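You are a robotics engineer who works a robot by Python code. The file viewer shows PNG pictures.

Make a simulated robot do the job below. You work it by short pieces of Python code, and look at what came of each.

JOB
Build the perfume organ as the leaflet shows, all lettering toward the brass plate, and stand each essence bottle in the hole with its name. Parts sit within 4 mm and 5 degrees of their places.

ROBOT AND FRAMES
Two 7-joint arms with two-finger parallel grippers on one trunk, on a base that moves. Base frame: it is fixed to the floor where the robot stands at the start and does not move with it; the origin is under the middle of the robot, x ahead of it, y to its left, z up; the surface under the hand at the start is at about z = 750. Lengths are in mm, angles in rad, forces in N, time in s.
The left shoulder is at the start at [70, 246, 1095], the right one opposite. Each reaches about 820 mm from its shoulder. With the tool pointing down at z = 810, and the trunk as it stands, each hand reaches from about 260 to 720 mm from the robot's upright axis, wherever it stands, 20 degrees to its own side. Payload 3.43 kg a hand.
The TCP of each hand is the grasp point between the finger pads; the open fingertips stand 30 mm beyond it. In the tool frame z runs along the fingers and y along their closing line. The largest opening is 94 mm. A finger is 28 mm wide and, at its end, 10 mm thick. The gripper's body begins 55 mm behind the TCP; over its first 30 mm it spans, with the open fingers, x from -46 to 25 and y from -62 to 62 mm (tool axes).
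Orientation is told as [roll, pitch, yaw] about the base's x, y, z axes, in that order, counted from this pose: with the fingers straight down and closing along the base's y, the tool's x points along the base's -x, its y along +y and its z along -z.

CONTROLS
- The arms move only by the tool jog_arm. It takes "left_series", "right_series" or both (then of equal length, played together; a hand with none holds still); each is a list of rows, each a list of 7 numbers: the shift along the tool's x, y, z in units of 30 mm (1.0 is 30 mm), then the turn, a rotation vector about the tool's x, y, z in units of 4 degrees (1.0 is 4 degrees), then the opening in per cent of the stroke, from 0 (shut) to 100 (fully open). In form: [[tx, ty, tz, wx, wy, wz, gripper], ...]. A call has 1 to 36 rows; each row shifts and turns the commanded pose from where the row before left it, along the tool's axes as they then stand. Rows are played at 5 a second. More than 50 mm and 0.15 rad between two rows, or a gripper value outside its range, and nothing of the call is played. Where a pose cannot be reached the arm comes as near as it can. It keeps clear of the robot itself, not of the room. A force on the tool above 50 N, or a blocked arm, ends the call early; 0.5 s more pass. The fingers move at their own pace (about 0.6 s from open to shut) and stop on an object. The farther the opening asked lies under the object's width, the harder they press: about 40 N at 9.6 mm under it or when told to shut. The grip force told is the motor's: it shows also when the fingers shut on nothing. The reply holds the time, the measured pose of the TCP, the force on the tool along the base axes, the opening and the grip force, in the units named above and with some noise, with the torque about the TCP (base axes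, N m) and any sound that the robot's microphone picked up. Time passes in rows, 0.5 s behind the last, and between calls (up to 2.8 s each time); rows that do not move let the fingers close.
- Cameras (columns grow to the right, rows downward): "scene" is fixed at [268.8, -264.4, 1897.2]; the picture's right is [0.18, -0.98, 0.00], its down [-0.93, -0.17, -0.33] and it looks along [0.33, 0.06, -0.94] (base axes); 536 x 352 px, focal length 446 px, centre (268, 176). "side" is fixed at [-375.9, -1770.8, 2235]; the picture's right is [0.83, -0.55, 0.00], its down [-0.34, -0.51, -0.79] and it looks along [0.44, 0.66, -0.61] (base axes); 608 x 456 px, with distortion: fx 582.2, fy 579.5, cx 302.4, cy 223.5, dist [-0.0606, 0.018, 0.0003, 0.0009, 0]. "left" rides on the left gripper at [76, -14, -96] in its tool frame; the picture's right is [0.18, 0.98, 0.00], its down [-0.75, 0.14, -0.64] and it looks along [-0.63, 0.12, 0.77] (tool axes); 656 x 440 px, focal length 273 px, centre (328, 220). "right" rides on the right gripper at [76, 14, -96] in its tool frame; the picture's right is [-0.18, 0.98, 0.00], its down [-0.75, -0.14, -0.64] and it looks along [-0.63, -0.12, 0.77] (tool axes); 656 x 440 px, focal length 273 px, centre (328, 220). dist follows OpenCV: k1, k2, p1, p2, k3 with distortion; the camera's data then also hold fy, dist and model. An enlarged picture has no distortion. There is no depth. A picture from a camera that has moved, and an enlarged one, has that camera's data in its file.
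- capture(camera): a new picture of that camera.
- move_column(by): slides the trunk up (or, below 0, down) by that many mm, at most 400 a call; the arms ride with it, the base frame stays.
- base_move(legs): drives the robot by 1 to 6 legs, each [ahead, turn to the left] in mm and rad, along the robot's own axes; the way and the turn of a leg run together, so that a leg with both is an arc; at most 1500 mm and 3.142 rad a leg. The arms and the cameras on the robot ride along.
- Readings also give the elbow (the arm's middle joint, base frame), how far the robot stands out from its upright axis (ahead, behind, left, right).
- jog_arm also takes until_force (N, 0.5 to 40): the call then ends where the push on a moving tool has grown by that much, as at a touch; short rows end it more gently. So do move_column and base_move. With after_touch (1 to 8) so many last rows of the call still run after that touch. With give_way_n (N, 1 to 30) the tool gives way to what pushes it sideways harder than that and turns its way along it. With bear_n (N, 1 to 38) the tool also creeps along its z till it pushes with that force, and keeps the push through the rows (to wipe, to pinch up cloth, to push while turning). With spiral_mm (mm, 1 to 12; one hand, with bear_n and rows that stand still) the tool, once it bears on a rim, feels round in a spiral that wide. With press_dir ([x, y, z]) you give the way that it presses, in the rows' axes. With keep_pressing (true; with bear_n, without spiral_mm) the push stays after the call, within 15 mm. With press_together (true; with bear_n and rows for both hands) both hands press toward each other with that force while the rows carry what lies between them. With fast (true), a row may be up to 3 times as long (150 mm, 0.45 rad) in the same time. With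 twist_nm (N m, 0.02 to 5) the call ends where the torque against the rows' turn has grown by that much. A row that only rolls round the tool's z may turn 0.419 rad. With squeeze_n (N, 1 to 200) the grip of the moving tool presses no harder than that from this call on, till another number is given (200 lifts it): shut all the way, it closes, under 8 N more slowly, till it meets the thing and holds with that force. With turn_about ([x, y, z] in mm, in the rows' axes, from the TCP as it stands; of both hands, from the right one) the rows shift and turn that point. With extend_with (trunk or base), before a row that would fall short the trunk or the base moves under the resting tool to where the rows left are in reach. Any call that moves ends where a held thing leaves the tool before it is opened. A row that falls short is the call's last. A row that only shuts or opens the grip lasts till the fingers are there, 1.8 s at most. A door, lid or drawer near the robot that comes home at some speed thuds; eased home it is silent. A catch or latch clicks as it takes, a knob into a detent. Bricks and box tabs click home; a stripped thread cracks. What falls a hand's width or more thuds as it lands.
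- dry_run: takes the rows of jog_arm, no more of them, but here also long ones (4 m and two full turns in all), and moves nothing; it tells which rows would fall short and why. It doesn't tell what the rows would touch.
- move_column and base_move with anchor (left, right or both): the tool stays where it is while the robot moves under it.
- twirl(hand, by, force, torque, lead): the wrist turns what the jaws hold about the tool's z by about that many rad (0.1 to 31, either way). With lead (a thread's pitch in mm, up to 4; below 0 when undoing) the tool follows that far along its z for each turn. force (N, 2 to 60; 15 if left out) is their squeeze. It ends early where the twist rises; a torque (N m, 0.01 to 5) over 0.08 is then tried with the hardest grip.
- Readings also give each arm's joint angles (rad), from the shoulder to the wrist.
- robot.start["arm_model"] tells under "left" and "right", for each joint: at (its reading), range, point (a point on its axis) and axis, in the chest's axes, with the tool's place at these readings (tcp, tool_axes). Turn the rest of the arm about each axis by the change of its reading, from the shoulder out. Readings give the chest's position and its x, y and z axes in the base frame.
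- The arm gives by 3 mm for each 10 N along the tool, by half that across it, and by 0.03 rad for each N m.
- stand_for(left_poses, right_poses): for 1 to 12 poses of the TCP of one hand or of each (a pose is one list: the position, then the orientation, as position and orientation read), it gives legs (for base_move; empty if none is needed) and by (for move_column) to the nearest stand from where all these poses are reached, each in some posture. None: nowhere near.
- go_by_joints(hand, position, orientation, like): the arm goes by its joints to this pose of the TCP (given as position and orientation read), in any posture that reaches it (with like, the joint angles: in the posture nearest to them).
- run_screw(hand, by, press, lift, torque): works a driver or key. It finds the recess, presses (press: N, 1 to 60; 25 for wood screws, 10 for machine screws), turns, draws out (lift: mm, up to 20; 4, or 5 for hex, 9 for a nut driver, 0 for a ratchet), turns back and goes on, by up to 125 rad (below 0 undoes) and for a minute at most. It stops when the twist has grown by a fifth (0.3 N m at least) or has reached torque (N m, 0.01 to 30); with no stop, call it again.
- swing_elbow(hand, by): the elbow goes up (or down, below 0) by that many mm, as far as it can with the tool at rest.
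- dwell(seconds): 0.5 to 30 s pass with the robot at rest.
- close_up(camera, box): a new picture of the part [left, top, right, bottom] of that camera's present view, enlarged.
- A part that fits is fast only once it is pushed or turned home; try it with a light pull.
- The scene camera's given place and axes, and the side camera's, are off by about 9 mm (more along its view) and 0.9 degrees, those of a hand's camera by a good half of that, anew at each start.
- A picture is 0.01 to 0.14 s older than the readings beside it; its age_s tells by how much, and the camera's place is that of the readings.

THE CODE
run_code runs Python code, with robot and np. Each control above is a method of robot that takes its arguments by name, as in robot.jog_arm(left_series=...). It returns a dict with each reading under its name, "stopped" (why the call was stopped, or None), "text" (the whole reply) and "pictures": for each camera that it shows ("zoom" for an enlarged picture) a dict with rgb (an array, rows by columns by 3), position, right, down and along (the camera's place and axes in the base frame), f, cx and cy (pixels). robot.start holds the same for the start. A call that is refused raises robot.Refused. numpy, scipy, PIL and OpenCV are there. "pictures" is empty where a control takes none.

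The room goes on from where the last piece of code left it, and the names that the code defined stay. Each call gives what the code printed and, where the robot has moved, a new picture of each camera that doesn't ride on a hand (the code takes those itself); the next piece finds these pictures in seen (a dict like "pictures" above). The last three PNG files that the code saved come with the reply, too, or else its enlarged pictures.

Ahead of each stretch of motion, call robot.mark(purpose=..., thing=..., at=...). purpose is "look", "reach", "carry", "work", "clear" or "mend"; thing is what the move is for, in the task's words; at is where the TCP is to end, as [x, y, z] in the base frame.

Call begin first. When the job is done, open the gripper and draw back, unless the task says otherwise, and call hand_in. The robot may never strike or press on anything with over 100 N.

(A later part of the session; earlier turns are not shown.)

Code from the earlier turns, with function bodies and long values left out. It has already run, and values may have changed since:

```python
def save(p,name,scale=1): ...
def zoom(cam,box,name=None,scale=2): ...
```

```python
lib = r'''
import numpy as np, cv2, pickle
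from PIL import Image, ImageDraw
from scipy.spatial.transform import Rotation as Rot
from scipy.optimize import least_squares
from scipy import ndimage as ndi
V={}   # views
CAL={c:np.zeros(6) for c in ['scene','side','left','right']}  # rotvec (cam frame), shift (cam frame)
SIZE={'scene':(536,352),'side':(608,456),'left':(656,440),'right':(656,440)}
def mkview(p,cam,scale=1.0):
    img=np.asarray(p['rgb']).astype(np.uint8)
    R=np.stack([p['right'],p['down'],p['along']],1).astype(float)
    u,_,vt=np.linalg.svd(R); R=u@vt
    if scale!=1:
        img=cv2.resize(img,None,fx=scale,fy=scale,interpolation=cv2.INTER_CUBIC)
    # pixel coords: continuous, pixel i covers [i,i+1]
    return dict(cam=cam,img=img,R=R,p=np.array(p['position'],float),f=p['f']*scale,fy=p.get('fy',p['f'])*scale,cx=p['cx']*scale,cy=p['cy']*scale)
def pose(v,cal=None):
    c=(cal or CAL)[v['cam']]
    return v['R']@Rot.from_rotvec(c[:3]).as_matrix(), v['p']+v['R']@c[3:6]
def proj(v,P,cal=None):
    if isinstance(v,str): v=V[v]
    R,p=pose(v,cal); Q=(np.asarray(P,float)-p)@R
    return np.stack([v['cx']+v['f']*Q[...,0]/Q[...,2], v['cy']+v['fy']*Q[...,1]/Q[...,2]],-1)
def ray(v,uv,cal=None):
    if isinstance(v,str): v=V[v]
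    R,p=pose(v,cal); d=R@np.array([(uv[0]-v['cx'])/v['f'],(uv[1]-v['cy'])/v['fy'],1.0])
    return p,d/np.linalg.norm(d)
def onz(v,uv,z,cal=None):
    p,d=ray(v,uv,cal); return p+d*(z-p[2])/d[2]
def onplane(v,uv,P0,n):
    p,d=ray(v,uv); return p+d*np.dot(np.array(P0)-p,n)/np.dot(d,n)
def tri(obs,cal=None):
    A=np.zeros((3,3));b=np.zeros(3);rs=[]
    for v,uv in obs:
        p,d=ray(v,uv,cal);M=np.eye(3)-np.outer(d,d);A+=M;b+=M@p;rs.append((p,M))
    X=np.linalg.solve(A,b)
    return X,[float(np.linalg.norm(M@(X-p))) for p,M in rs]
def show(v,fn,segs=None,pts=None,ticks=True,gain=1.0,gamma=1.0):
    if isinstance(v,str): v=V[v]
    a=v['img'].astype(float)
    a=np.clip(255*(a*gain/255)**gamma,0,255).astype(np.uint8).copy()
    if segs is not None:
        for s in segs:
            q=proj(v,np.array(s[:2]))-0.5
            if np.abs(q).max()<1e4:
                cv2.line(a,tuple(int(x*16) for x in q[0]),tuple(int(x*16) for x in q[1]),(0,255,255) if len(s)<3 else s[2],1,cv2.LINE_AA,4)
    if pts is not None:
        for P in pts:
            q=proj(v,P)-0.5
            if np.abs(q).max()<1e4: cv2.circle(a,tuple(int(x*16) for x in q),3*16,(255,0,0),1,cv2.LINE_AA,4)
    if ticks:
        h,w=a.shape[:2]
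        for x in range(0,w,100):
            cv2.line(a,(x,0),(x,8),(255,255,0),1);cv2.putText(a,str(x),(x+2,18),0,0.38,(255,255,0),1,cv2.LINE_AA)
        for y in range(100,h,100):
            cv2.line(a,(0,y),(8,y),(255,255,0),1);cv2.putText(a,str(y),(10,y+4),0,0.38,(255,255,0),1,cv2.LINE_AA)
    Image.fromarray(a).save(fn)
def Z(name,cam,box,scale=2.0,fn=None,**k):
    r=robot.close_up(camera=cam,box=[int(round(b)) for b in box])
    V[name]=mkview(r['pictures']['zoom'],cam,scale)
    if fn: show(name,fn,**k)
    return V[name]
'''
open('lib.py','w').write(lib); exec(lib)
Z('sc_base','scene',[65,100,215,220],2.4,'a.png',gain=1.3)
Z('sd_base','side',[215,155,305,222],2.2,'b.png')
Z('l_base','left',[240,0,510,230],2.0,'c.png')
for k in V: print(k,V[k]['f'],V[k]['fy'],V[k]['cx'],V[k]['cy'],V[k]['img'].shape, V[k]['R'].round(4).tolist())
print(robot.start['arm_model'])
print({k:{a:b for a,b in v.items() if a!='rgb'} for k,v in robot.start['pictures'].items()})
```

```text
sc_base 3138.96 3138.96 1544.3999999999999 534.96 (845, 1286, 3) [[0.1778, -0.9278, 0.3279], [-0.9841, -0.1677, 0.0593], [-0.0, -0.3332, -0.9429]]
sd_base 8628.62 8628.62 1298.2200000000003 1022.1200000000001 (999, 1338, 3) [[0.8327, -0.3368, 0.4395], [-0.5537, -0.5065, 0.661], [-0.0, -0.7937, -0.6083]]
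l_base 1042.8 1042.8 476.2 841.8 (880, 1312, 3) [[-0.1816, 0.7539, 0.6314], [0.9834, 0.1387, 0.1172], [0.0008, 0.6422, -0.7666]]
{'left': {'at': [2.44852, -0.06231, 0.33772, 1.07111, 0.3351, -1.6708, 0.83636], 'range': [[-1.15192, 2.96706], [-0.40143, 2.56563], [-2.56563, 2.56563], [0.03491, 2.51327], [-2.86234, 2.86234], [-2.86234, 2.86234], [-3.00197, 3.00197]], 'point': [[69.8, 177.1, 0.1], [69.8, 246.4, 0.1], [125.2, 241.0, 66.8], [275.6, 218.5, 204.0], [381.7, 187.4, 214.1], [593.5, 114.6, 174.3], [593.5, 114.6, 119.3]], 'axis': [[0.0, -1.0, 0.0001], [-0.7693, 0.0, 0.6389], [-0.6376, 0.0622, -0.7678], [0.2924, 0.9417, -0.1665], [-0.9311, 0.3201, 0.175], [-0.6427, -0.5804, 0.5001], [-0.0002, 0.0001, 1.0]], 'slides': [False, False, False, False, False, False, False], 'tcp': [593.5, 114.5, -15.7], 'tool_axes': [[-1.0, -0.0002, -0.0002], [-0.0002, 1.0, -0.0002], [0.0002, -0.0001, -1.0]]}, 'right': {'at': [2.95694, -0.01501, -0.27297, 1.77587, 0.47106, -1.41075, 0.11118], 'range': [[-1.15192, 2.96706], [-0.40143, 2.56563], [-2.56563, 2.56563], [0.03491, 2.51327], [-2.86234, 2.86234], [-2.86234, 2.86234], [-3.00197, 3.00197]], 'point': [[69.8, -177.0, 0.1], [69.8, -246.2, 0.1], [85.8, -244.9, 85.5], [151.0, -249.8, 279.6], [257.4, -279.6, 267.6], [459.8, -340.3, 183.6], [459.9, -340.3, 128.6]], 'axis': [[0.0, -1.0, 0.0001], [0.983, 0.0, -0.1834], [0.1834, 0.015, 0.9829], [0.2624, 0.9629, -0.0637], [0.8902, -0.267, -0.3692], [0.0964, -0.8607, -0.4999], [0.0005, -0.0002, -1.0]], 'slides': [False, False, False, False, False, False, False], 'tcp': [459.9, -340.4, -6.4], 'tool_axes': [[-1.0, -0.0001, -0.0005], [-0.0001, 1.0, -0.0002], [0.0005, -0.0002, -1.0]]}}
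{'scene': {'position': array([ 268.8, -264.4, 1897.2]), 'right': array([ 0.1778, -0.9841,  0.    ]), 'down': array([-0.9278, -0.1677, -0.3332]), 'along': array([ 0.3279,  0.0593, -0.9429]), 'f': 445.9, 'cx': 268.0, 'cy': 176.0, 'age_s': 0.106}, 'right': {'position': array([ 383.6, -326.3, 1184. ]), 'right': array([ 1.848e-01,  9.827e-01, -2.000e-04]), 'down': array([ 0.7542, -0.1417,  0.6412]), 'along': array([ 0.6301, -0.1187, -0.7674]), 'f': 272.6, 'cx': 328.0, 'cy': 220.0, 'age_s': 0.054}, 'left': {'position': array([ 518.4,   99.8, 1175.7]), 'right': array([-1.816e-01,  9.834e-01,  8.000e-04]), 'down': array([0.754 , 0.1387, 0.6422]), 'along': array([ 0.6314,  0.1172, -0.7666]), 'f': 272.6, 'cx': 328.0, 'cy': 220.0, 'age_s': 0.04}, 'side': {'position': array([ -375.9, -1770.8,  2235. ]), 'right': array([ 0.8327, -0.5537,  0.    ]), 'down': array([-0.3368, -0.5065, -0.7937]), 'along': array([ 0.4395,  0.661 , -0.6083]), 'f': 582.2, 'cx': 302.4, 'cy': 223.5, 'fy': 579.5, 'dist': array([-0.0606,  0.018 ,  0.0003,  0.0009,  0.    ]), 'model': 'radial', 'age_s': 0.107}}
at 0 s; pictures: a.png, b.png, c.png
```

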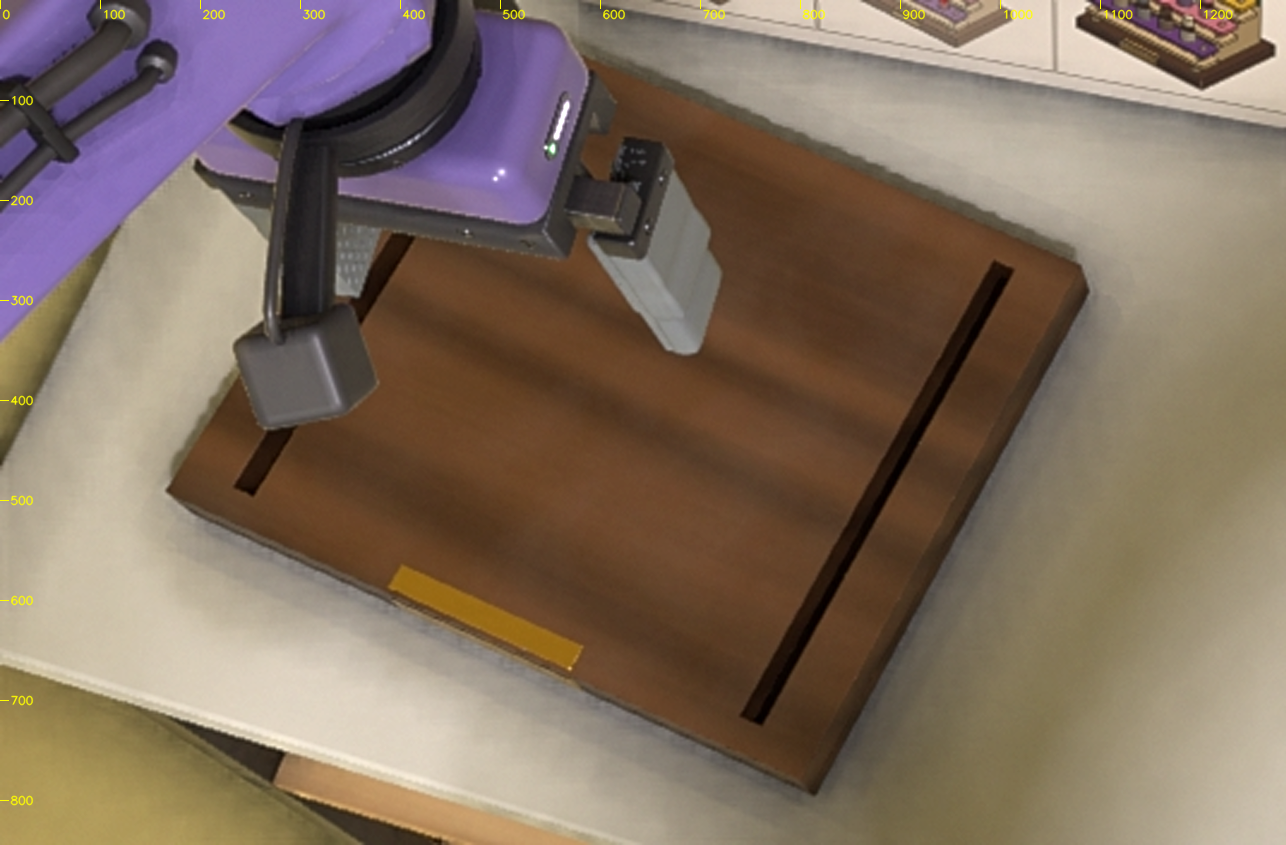

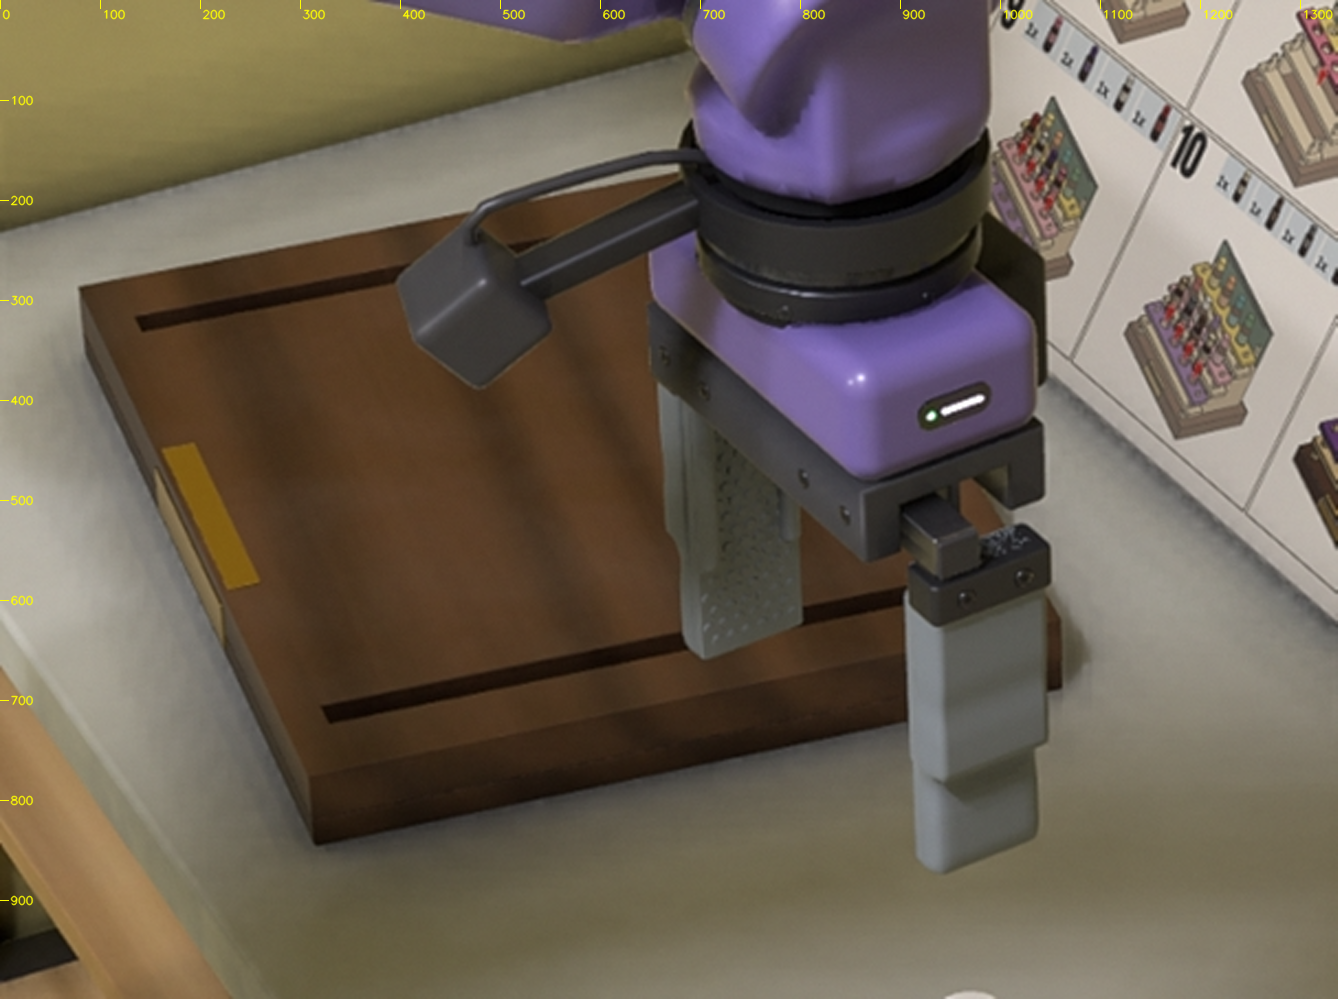

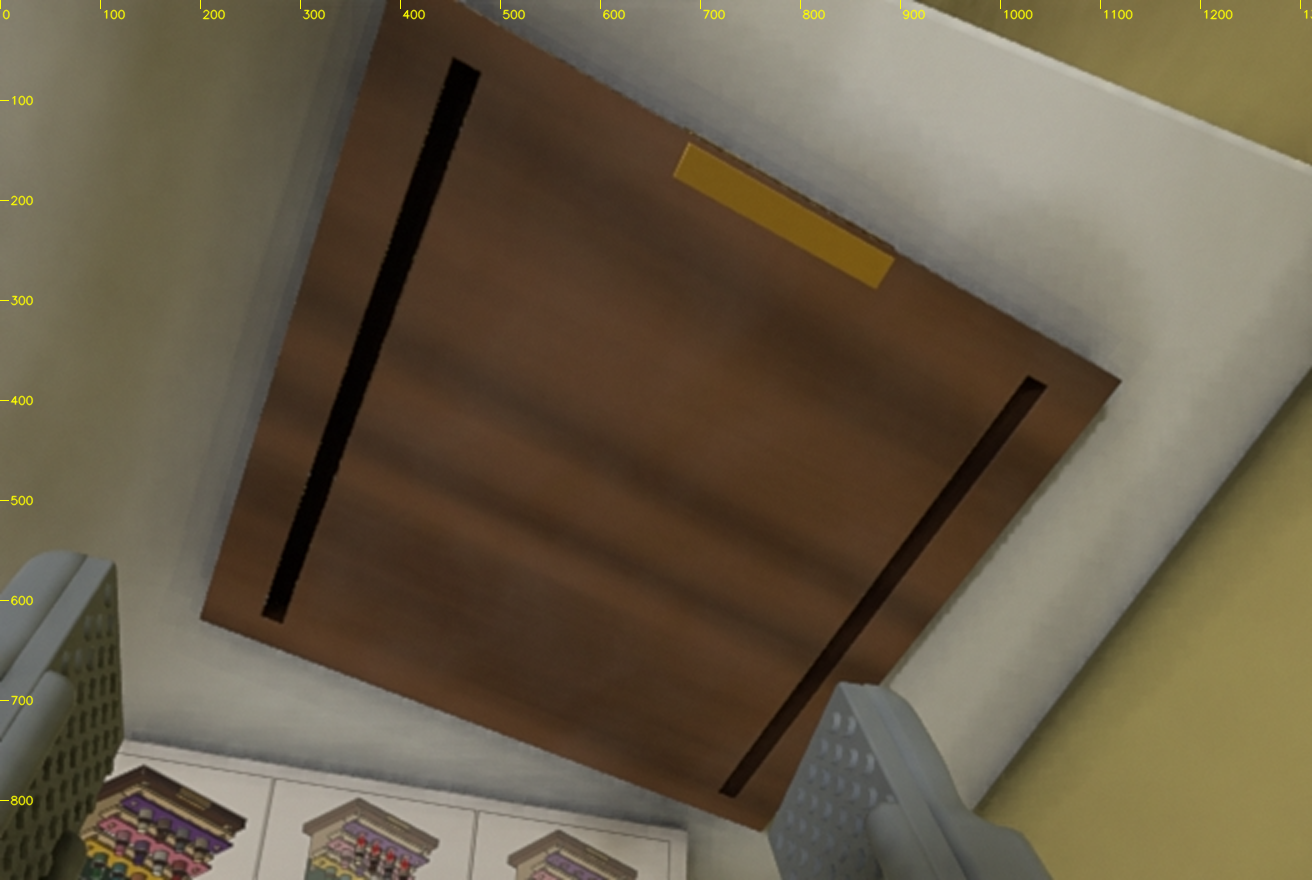

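```python
Z('sc_m1','scene',[245,120,385,212],2.4,'a.png',gain=1.2)
Z('sc_m2','scene',[360,140,500,232],2.4,'b.png',gain=1.2)
Z('sc_m3','scene',[350,218,490,310],2.4,'c.png',gain=1.2);
```

```text
at 0 s; pictures: a.png, b.png, c.png
```

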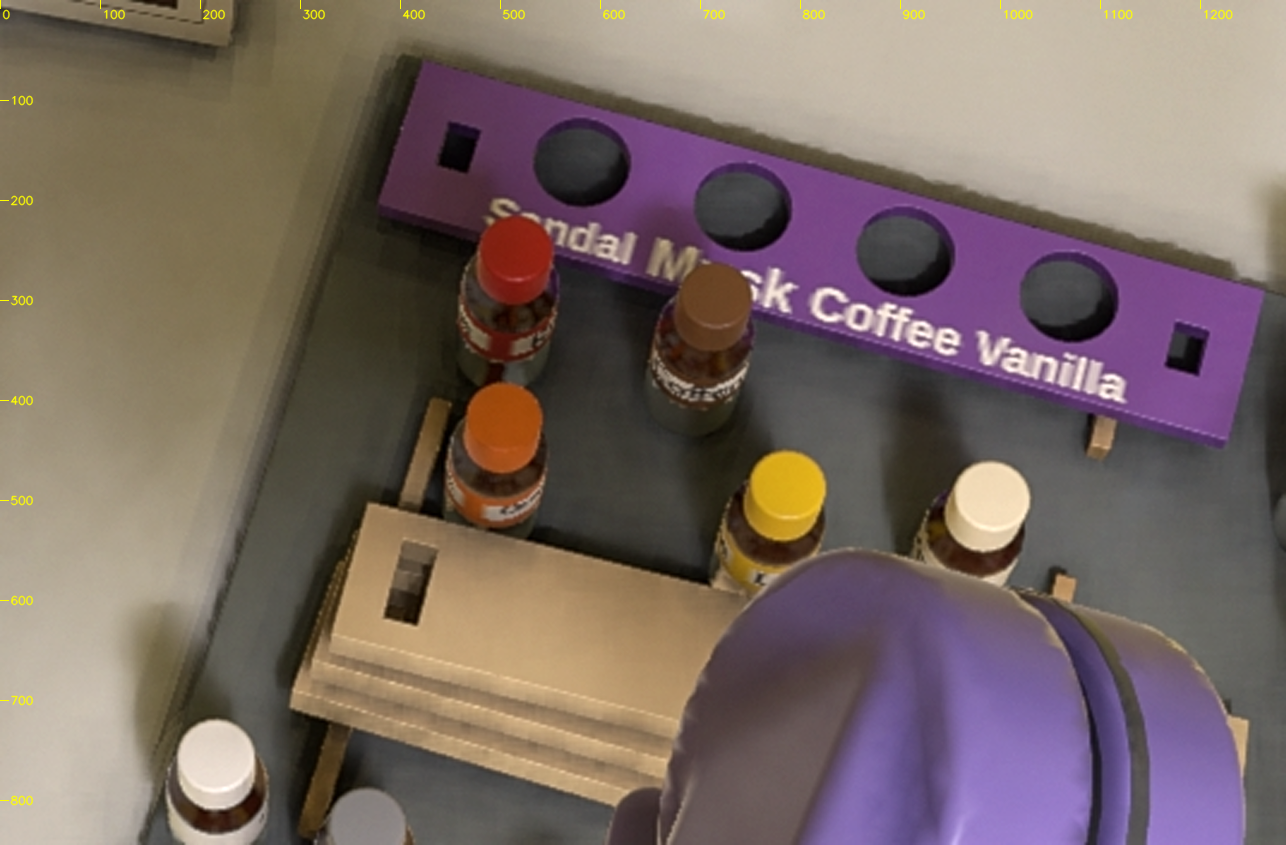

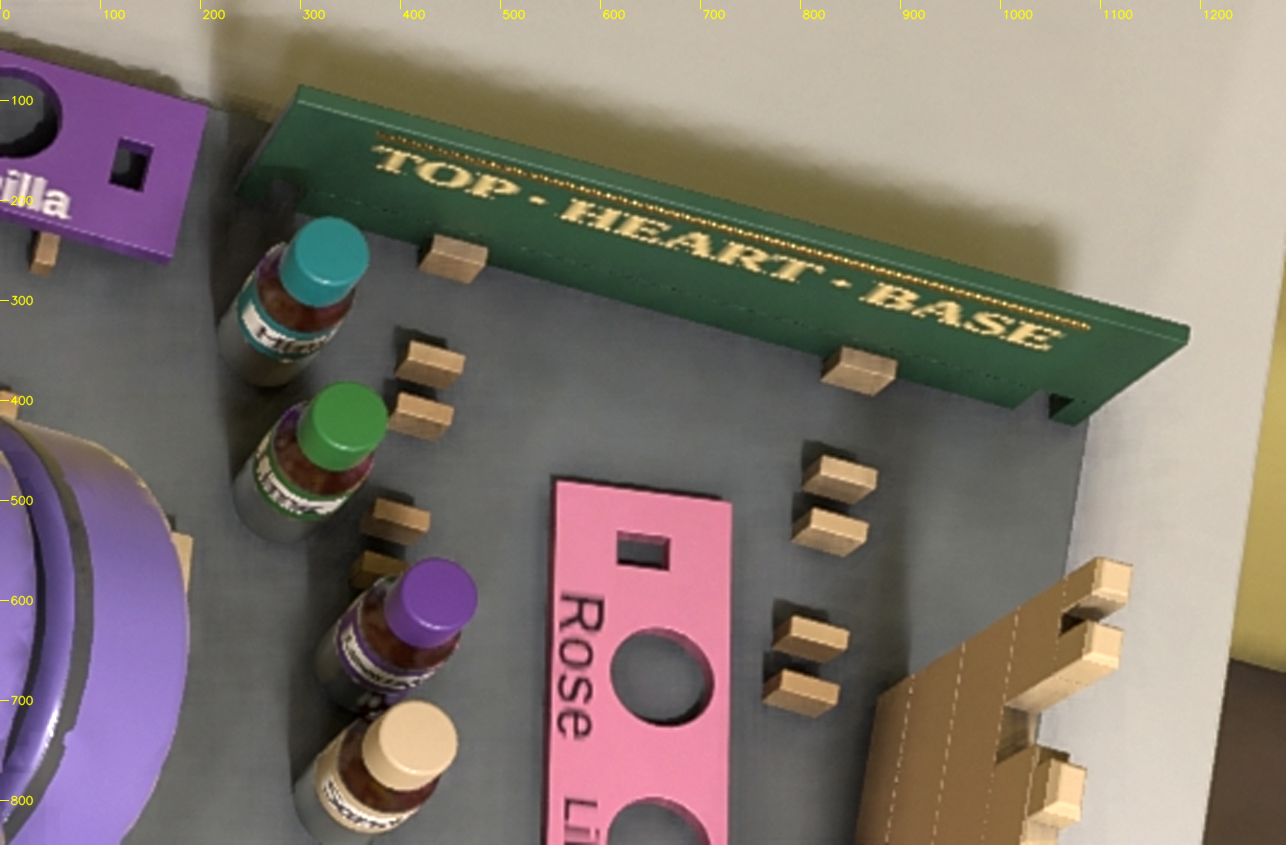

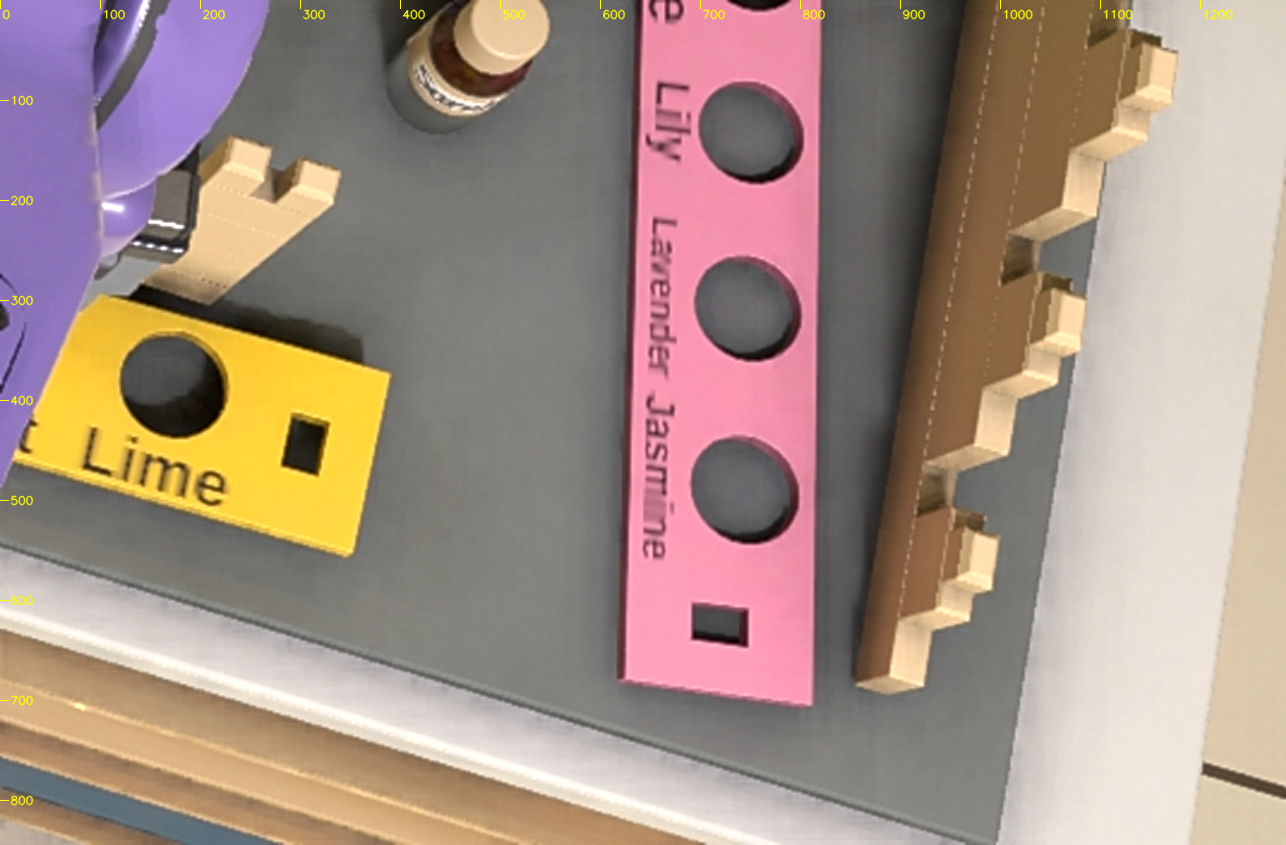

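```python
Z('sd_m1','side',[252,208,352,283],2.2,'a.png')
Z('sd_m2','side',[300,250,410,335],2.2,'b.png')
Z('sc_m4','scene',[240,180,380,272],2.4,'c.png',gain=1.2);
```

```text
at 0 s; pictures: a.png, b.png, c.png
```

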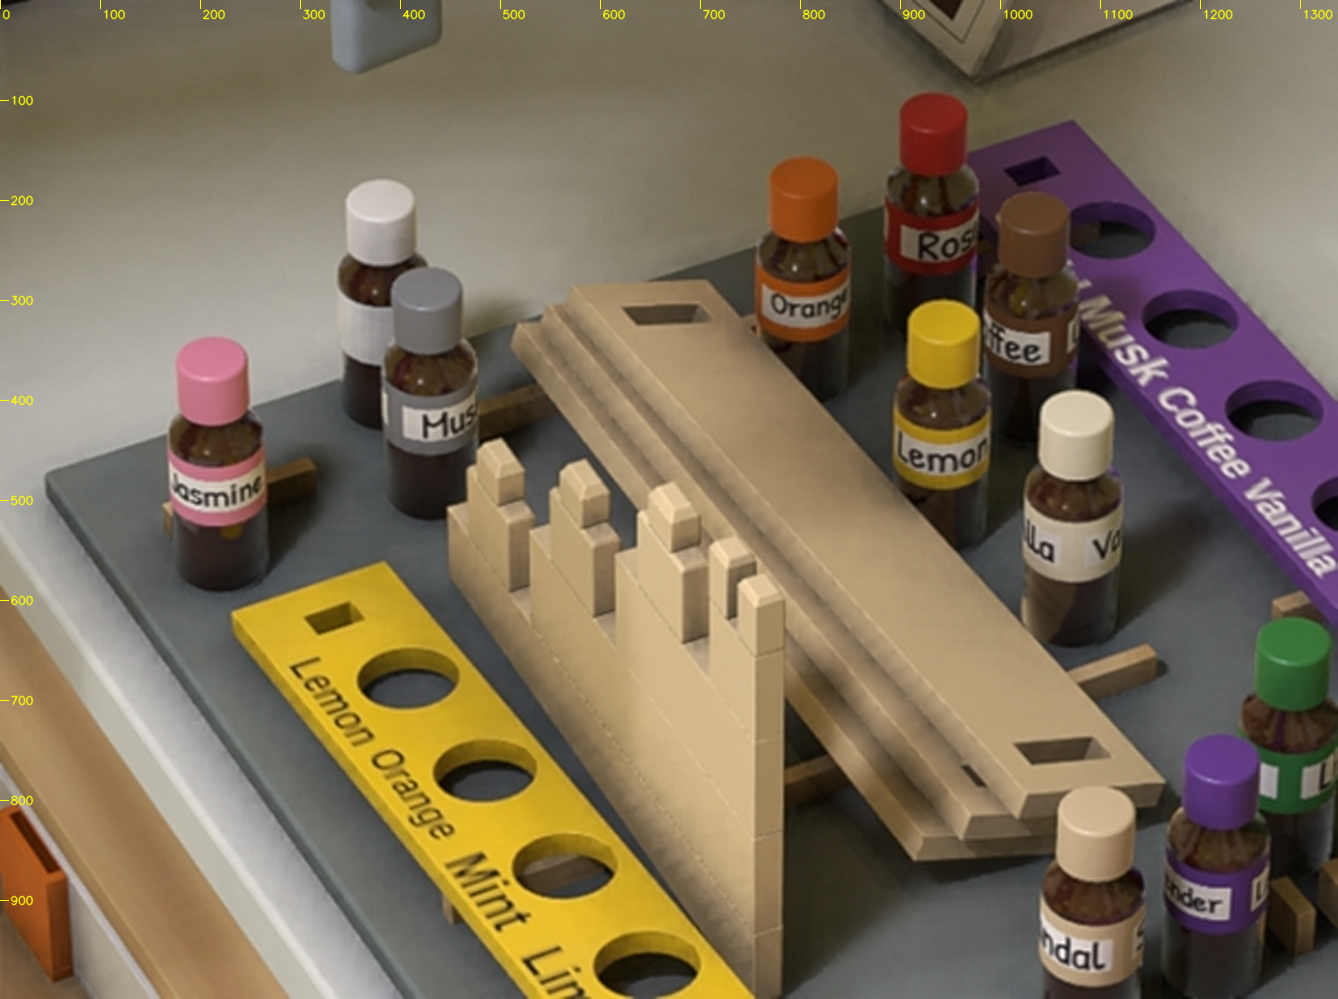

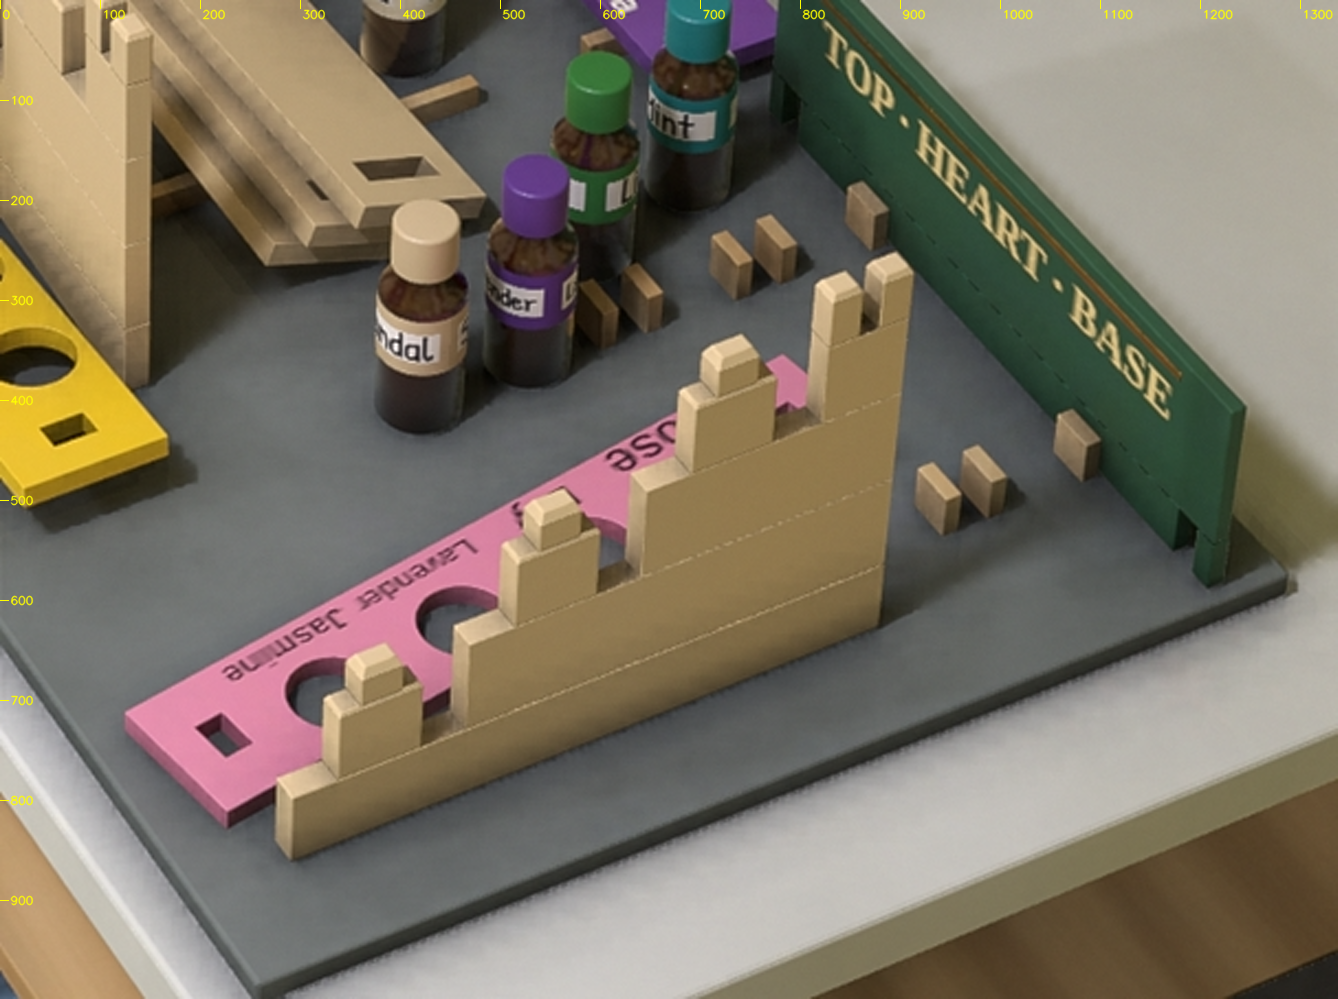

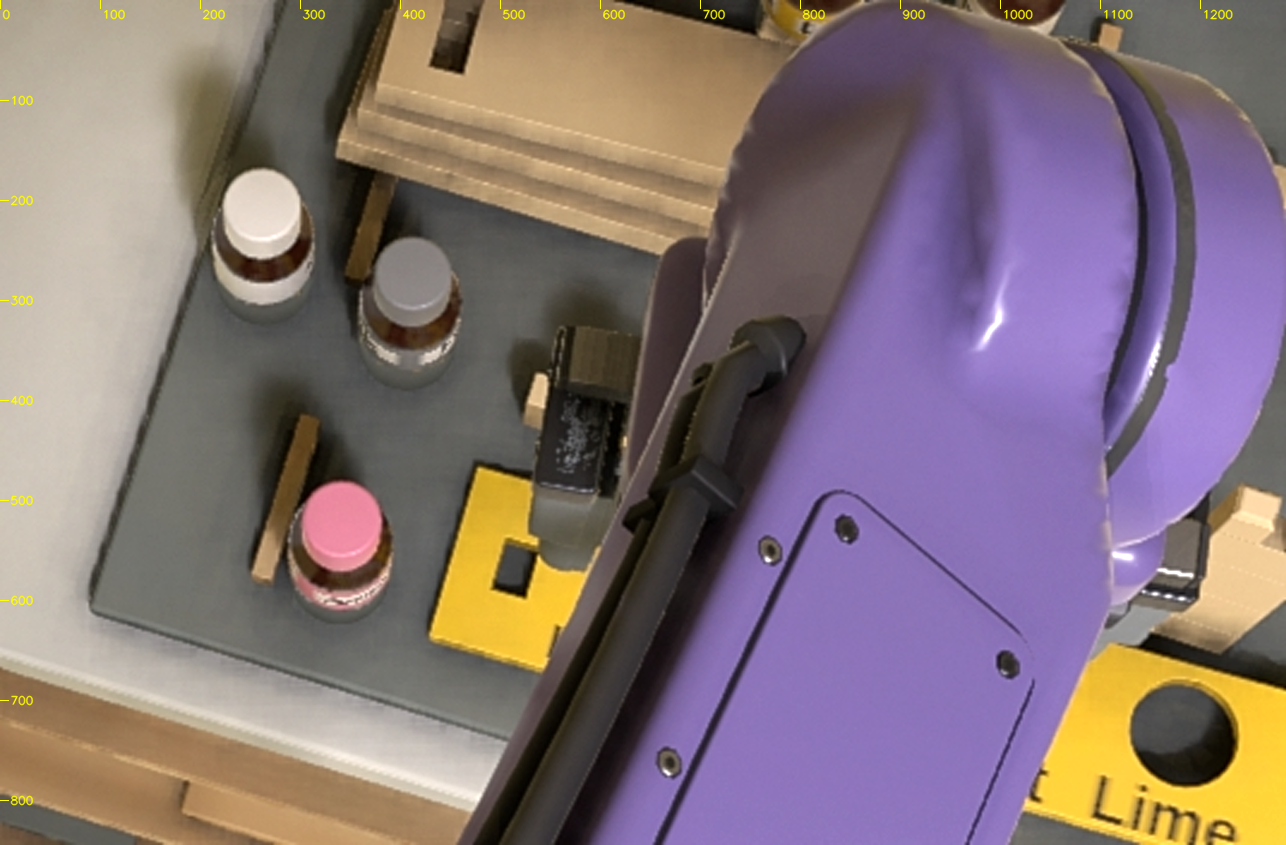

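```python
Z('r_m1','right',[60,60,300,280],2.0,'a.png')
Z('r_m2','right',[250,40,470,190],2.0,'b.png')
Z('r_m3','right',[230,140,440,280],2.0,'c.png');
```

```text
at 0 s; pictures: a.png, b.png, c.png
```

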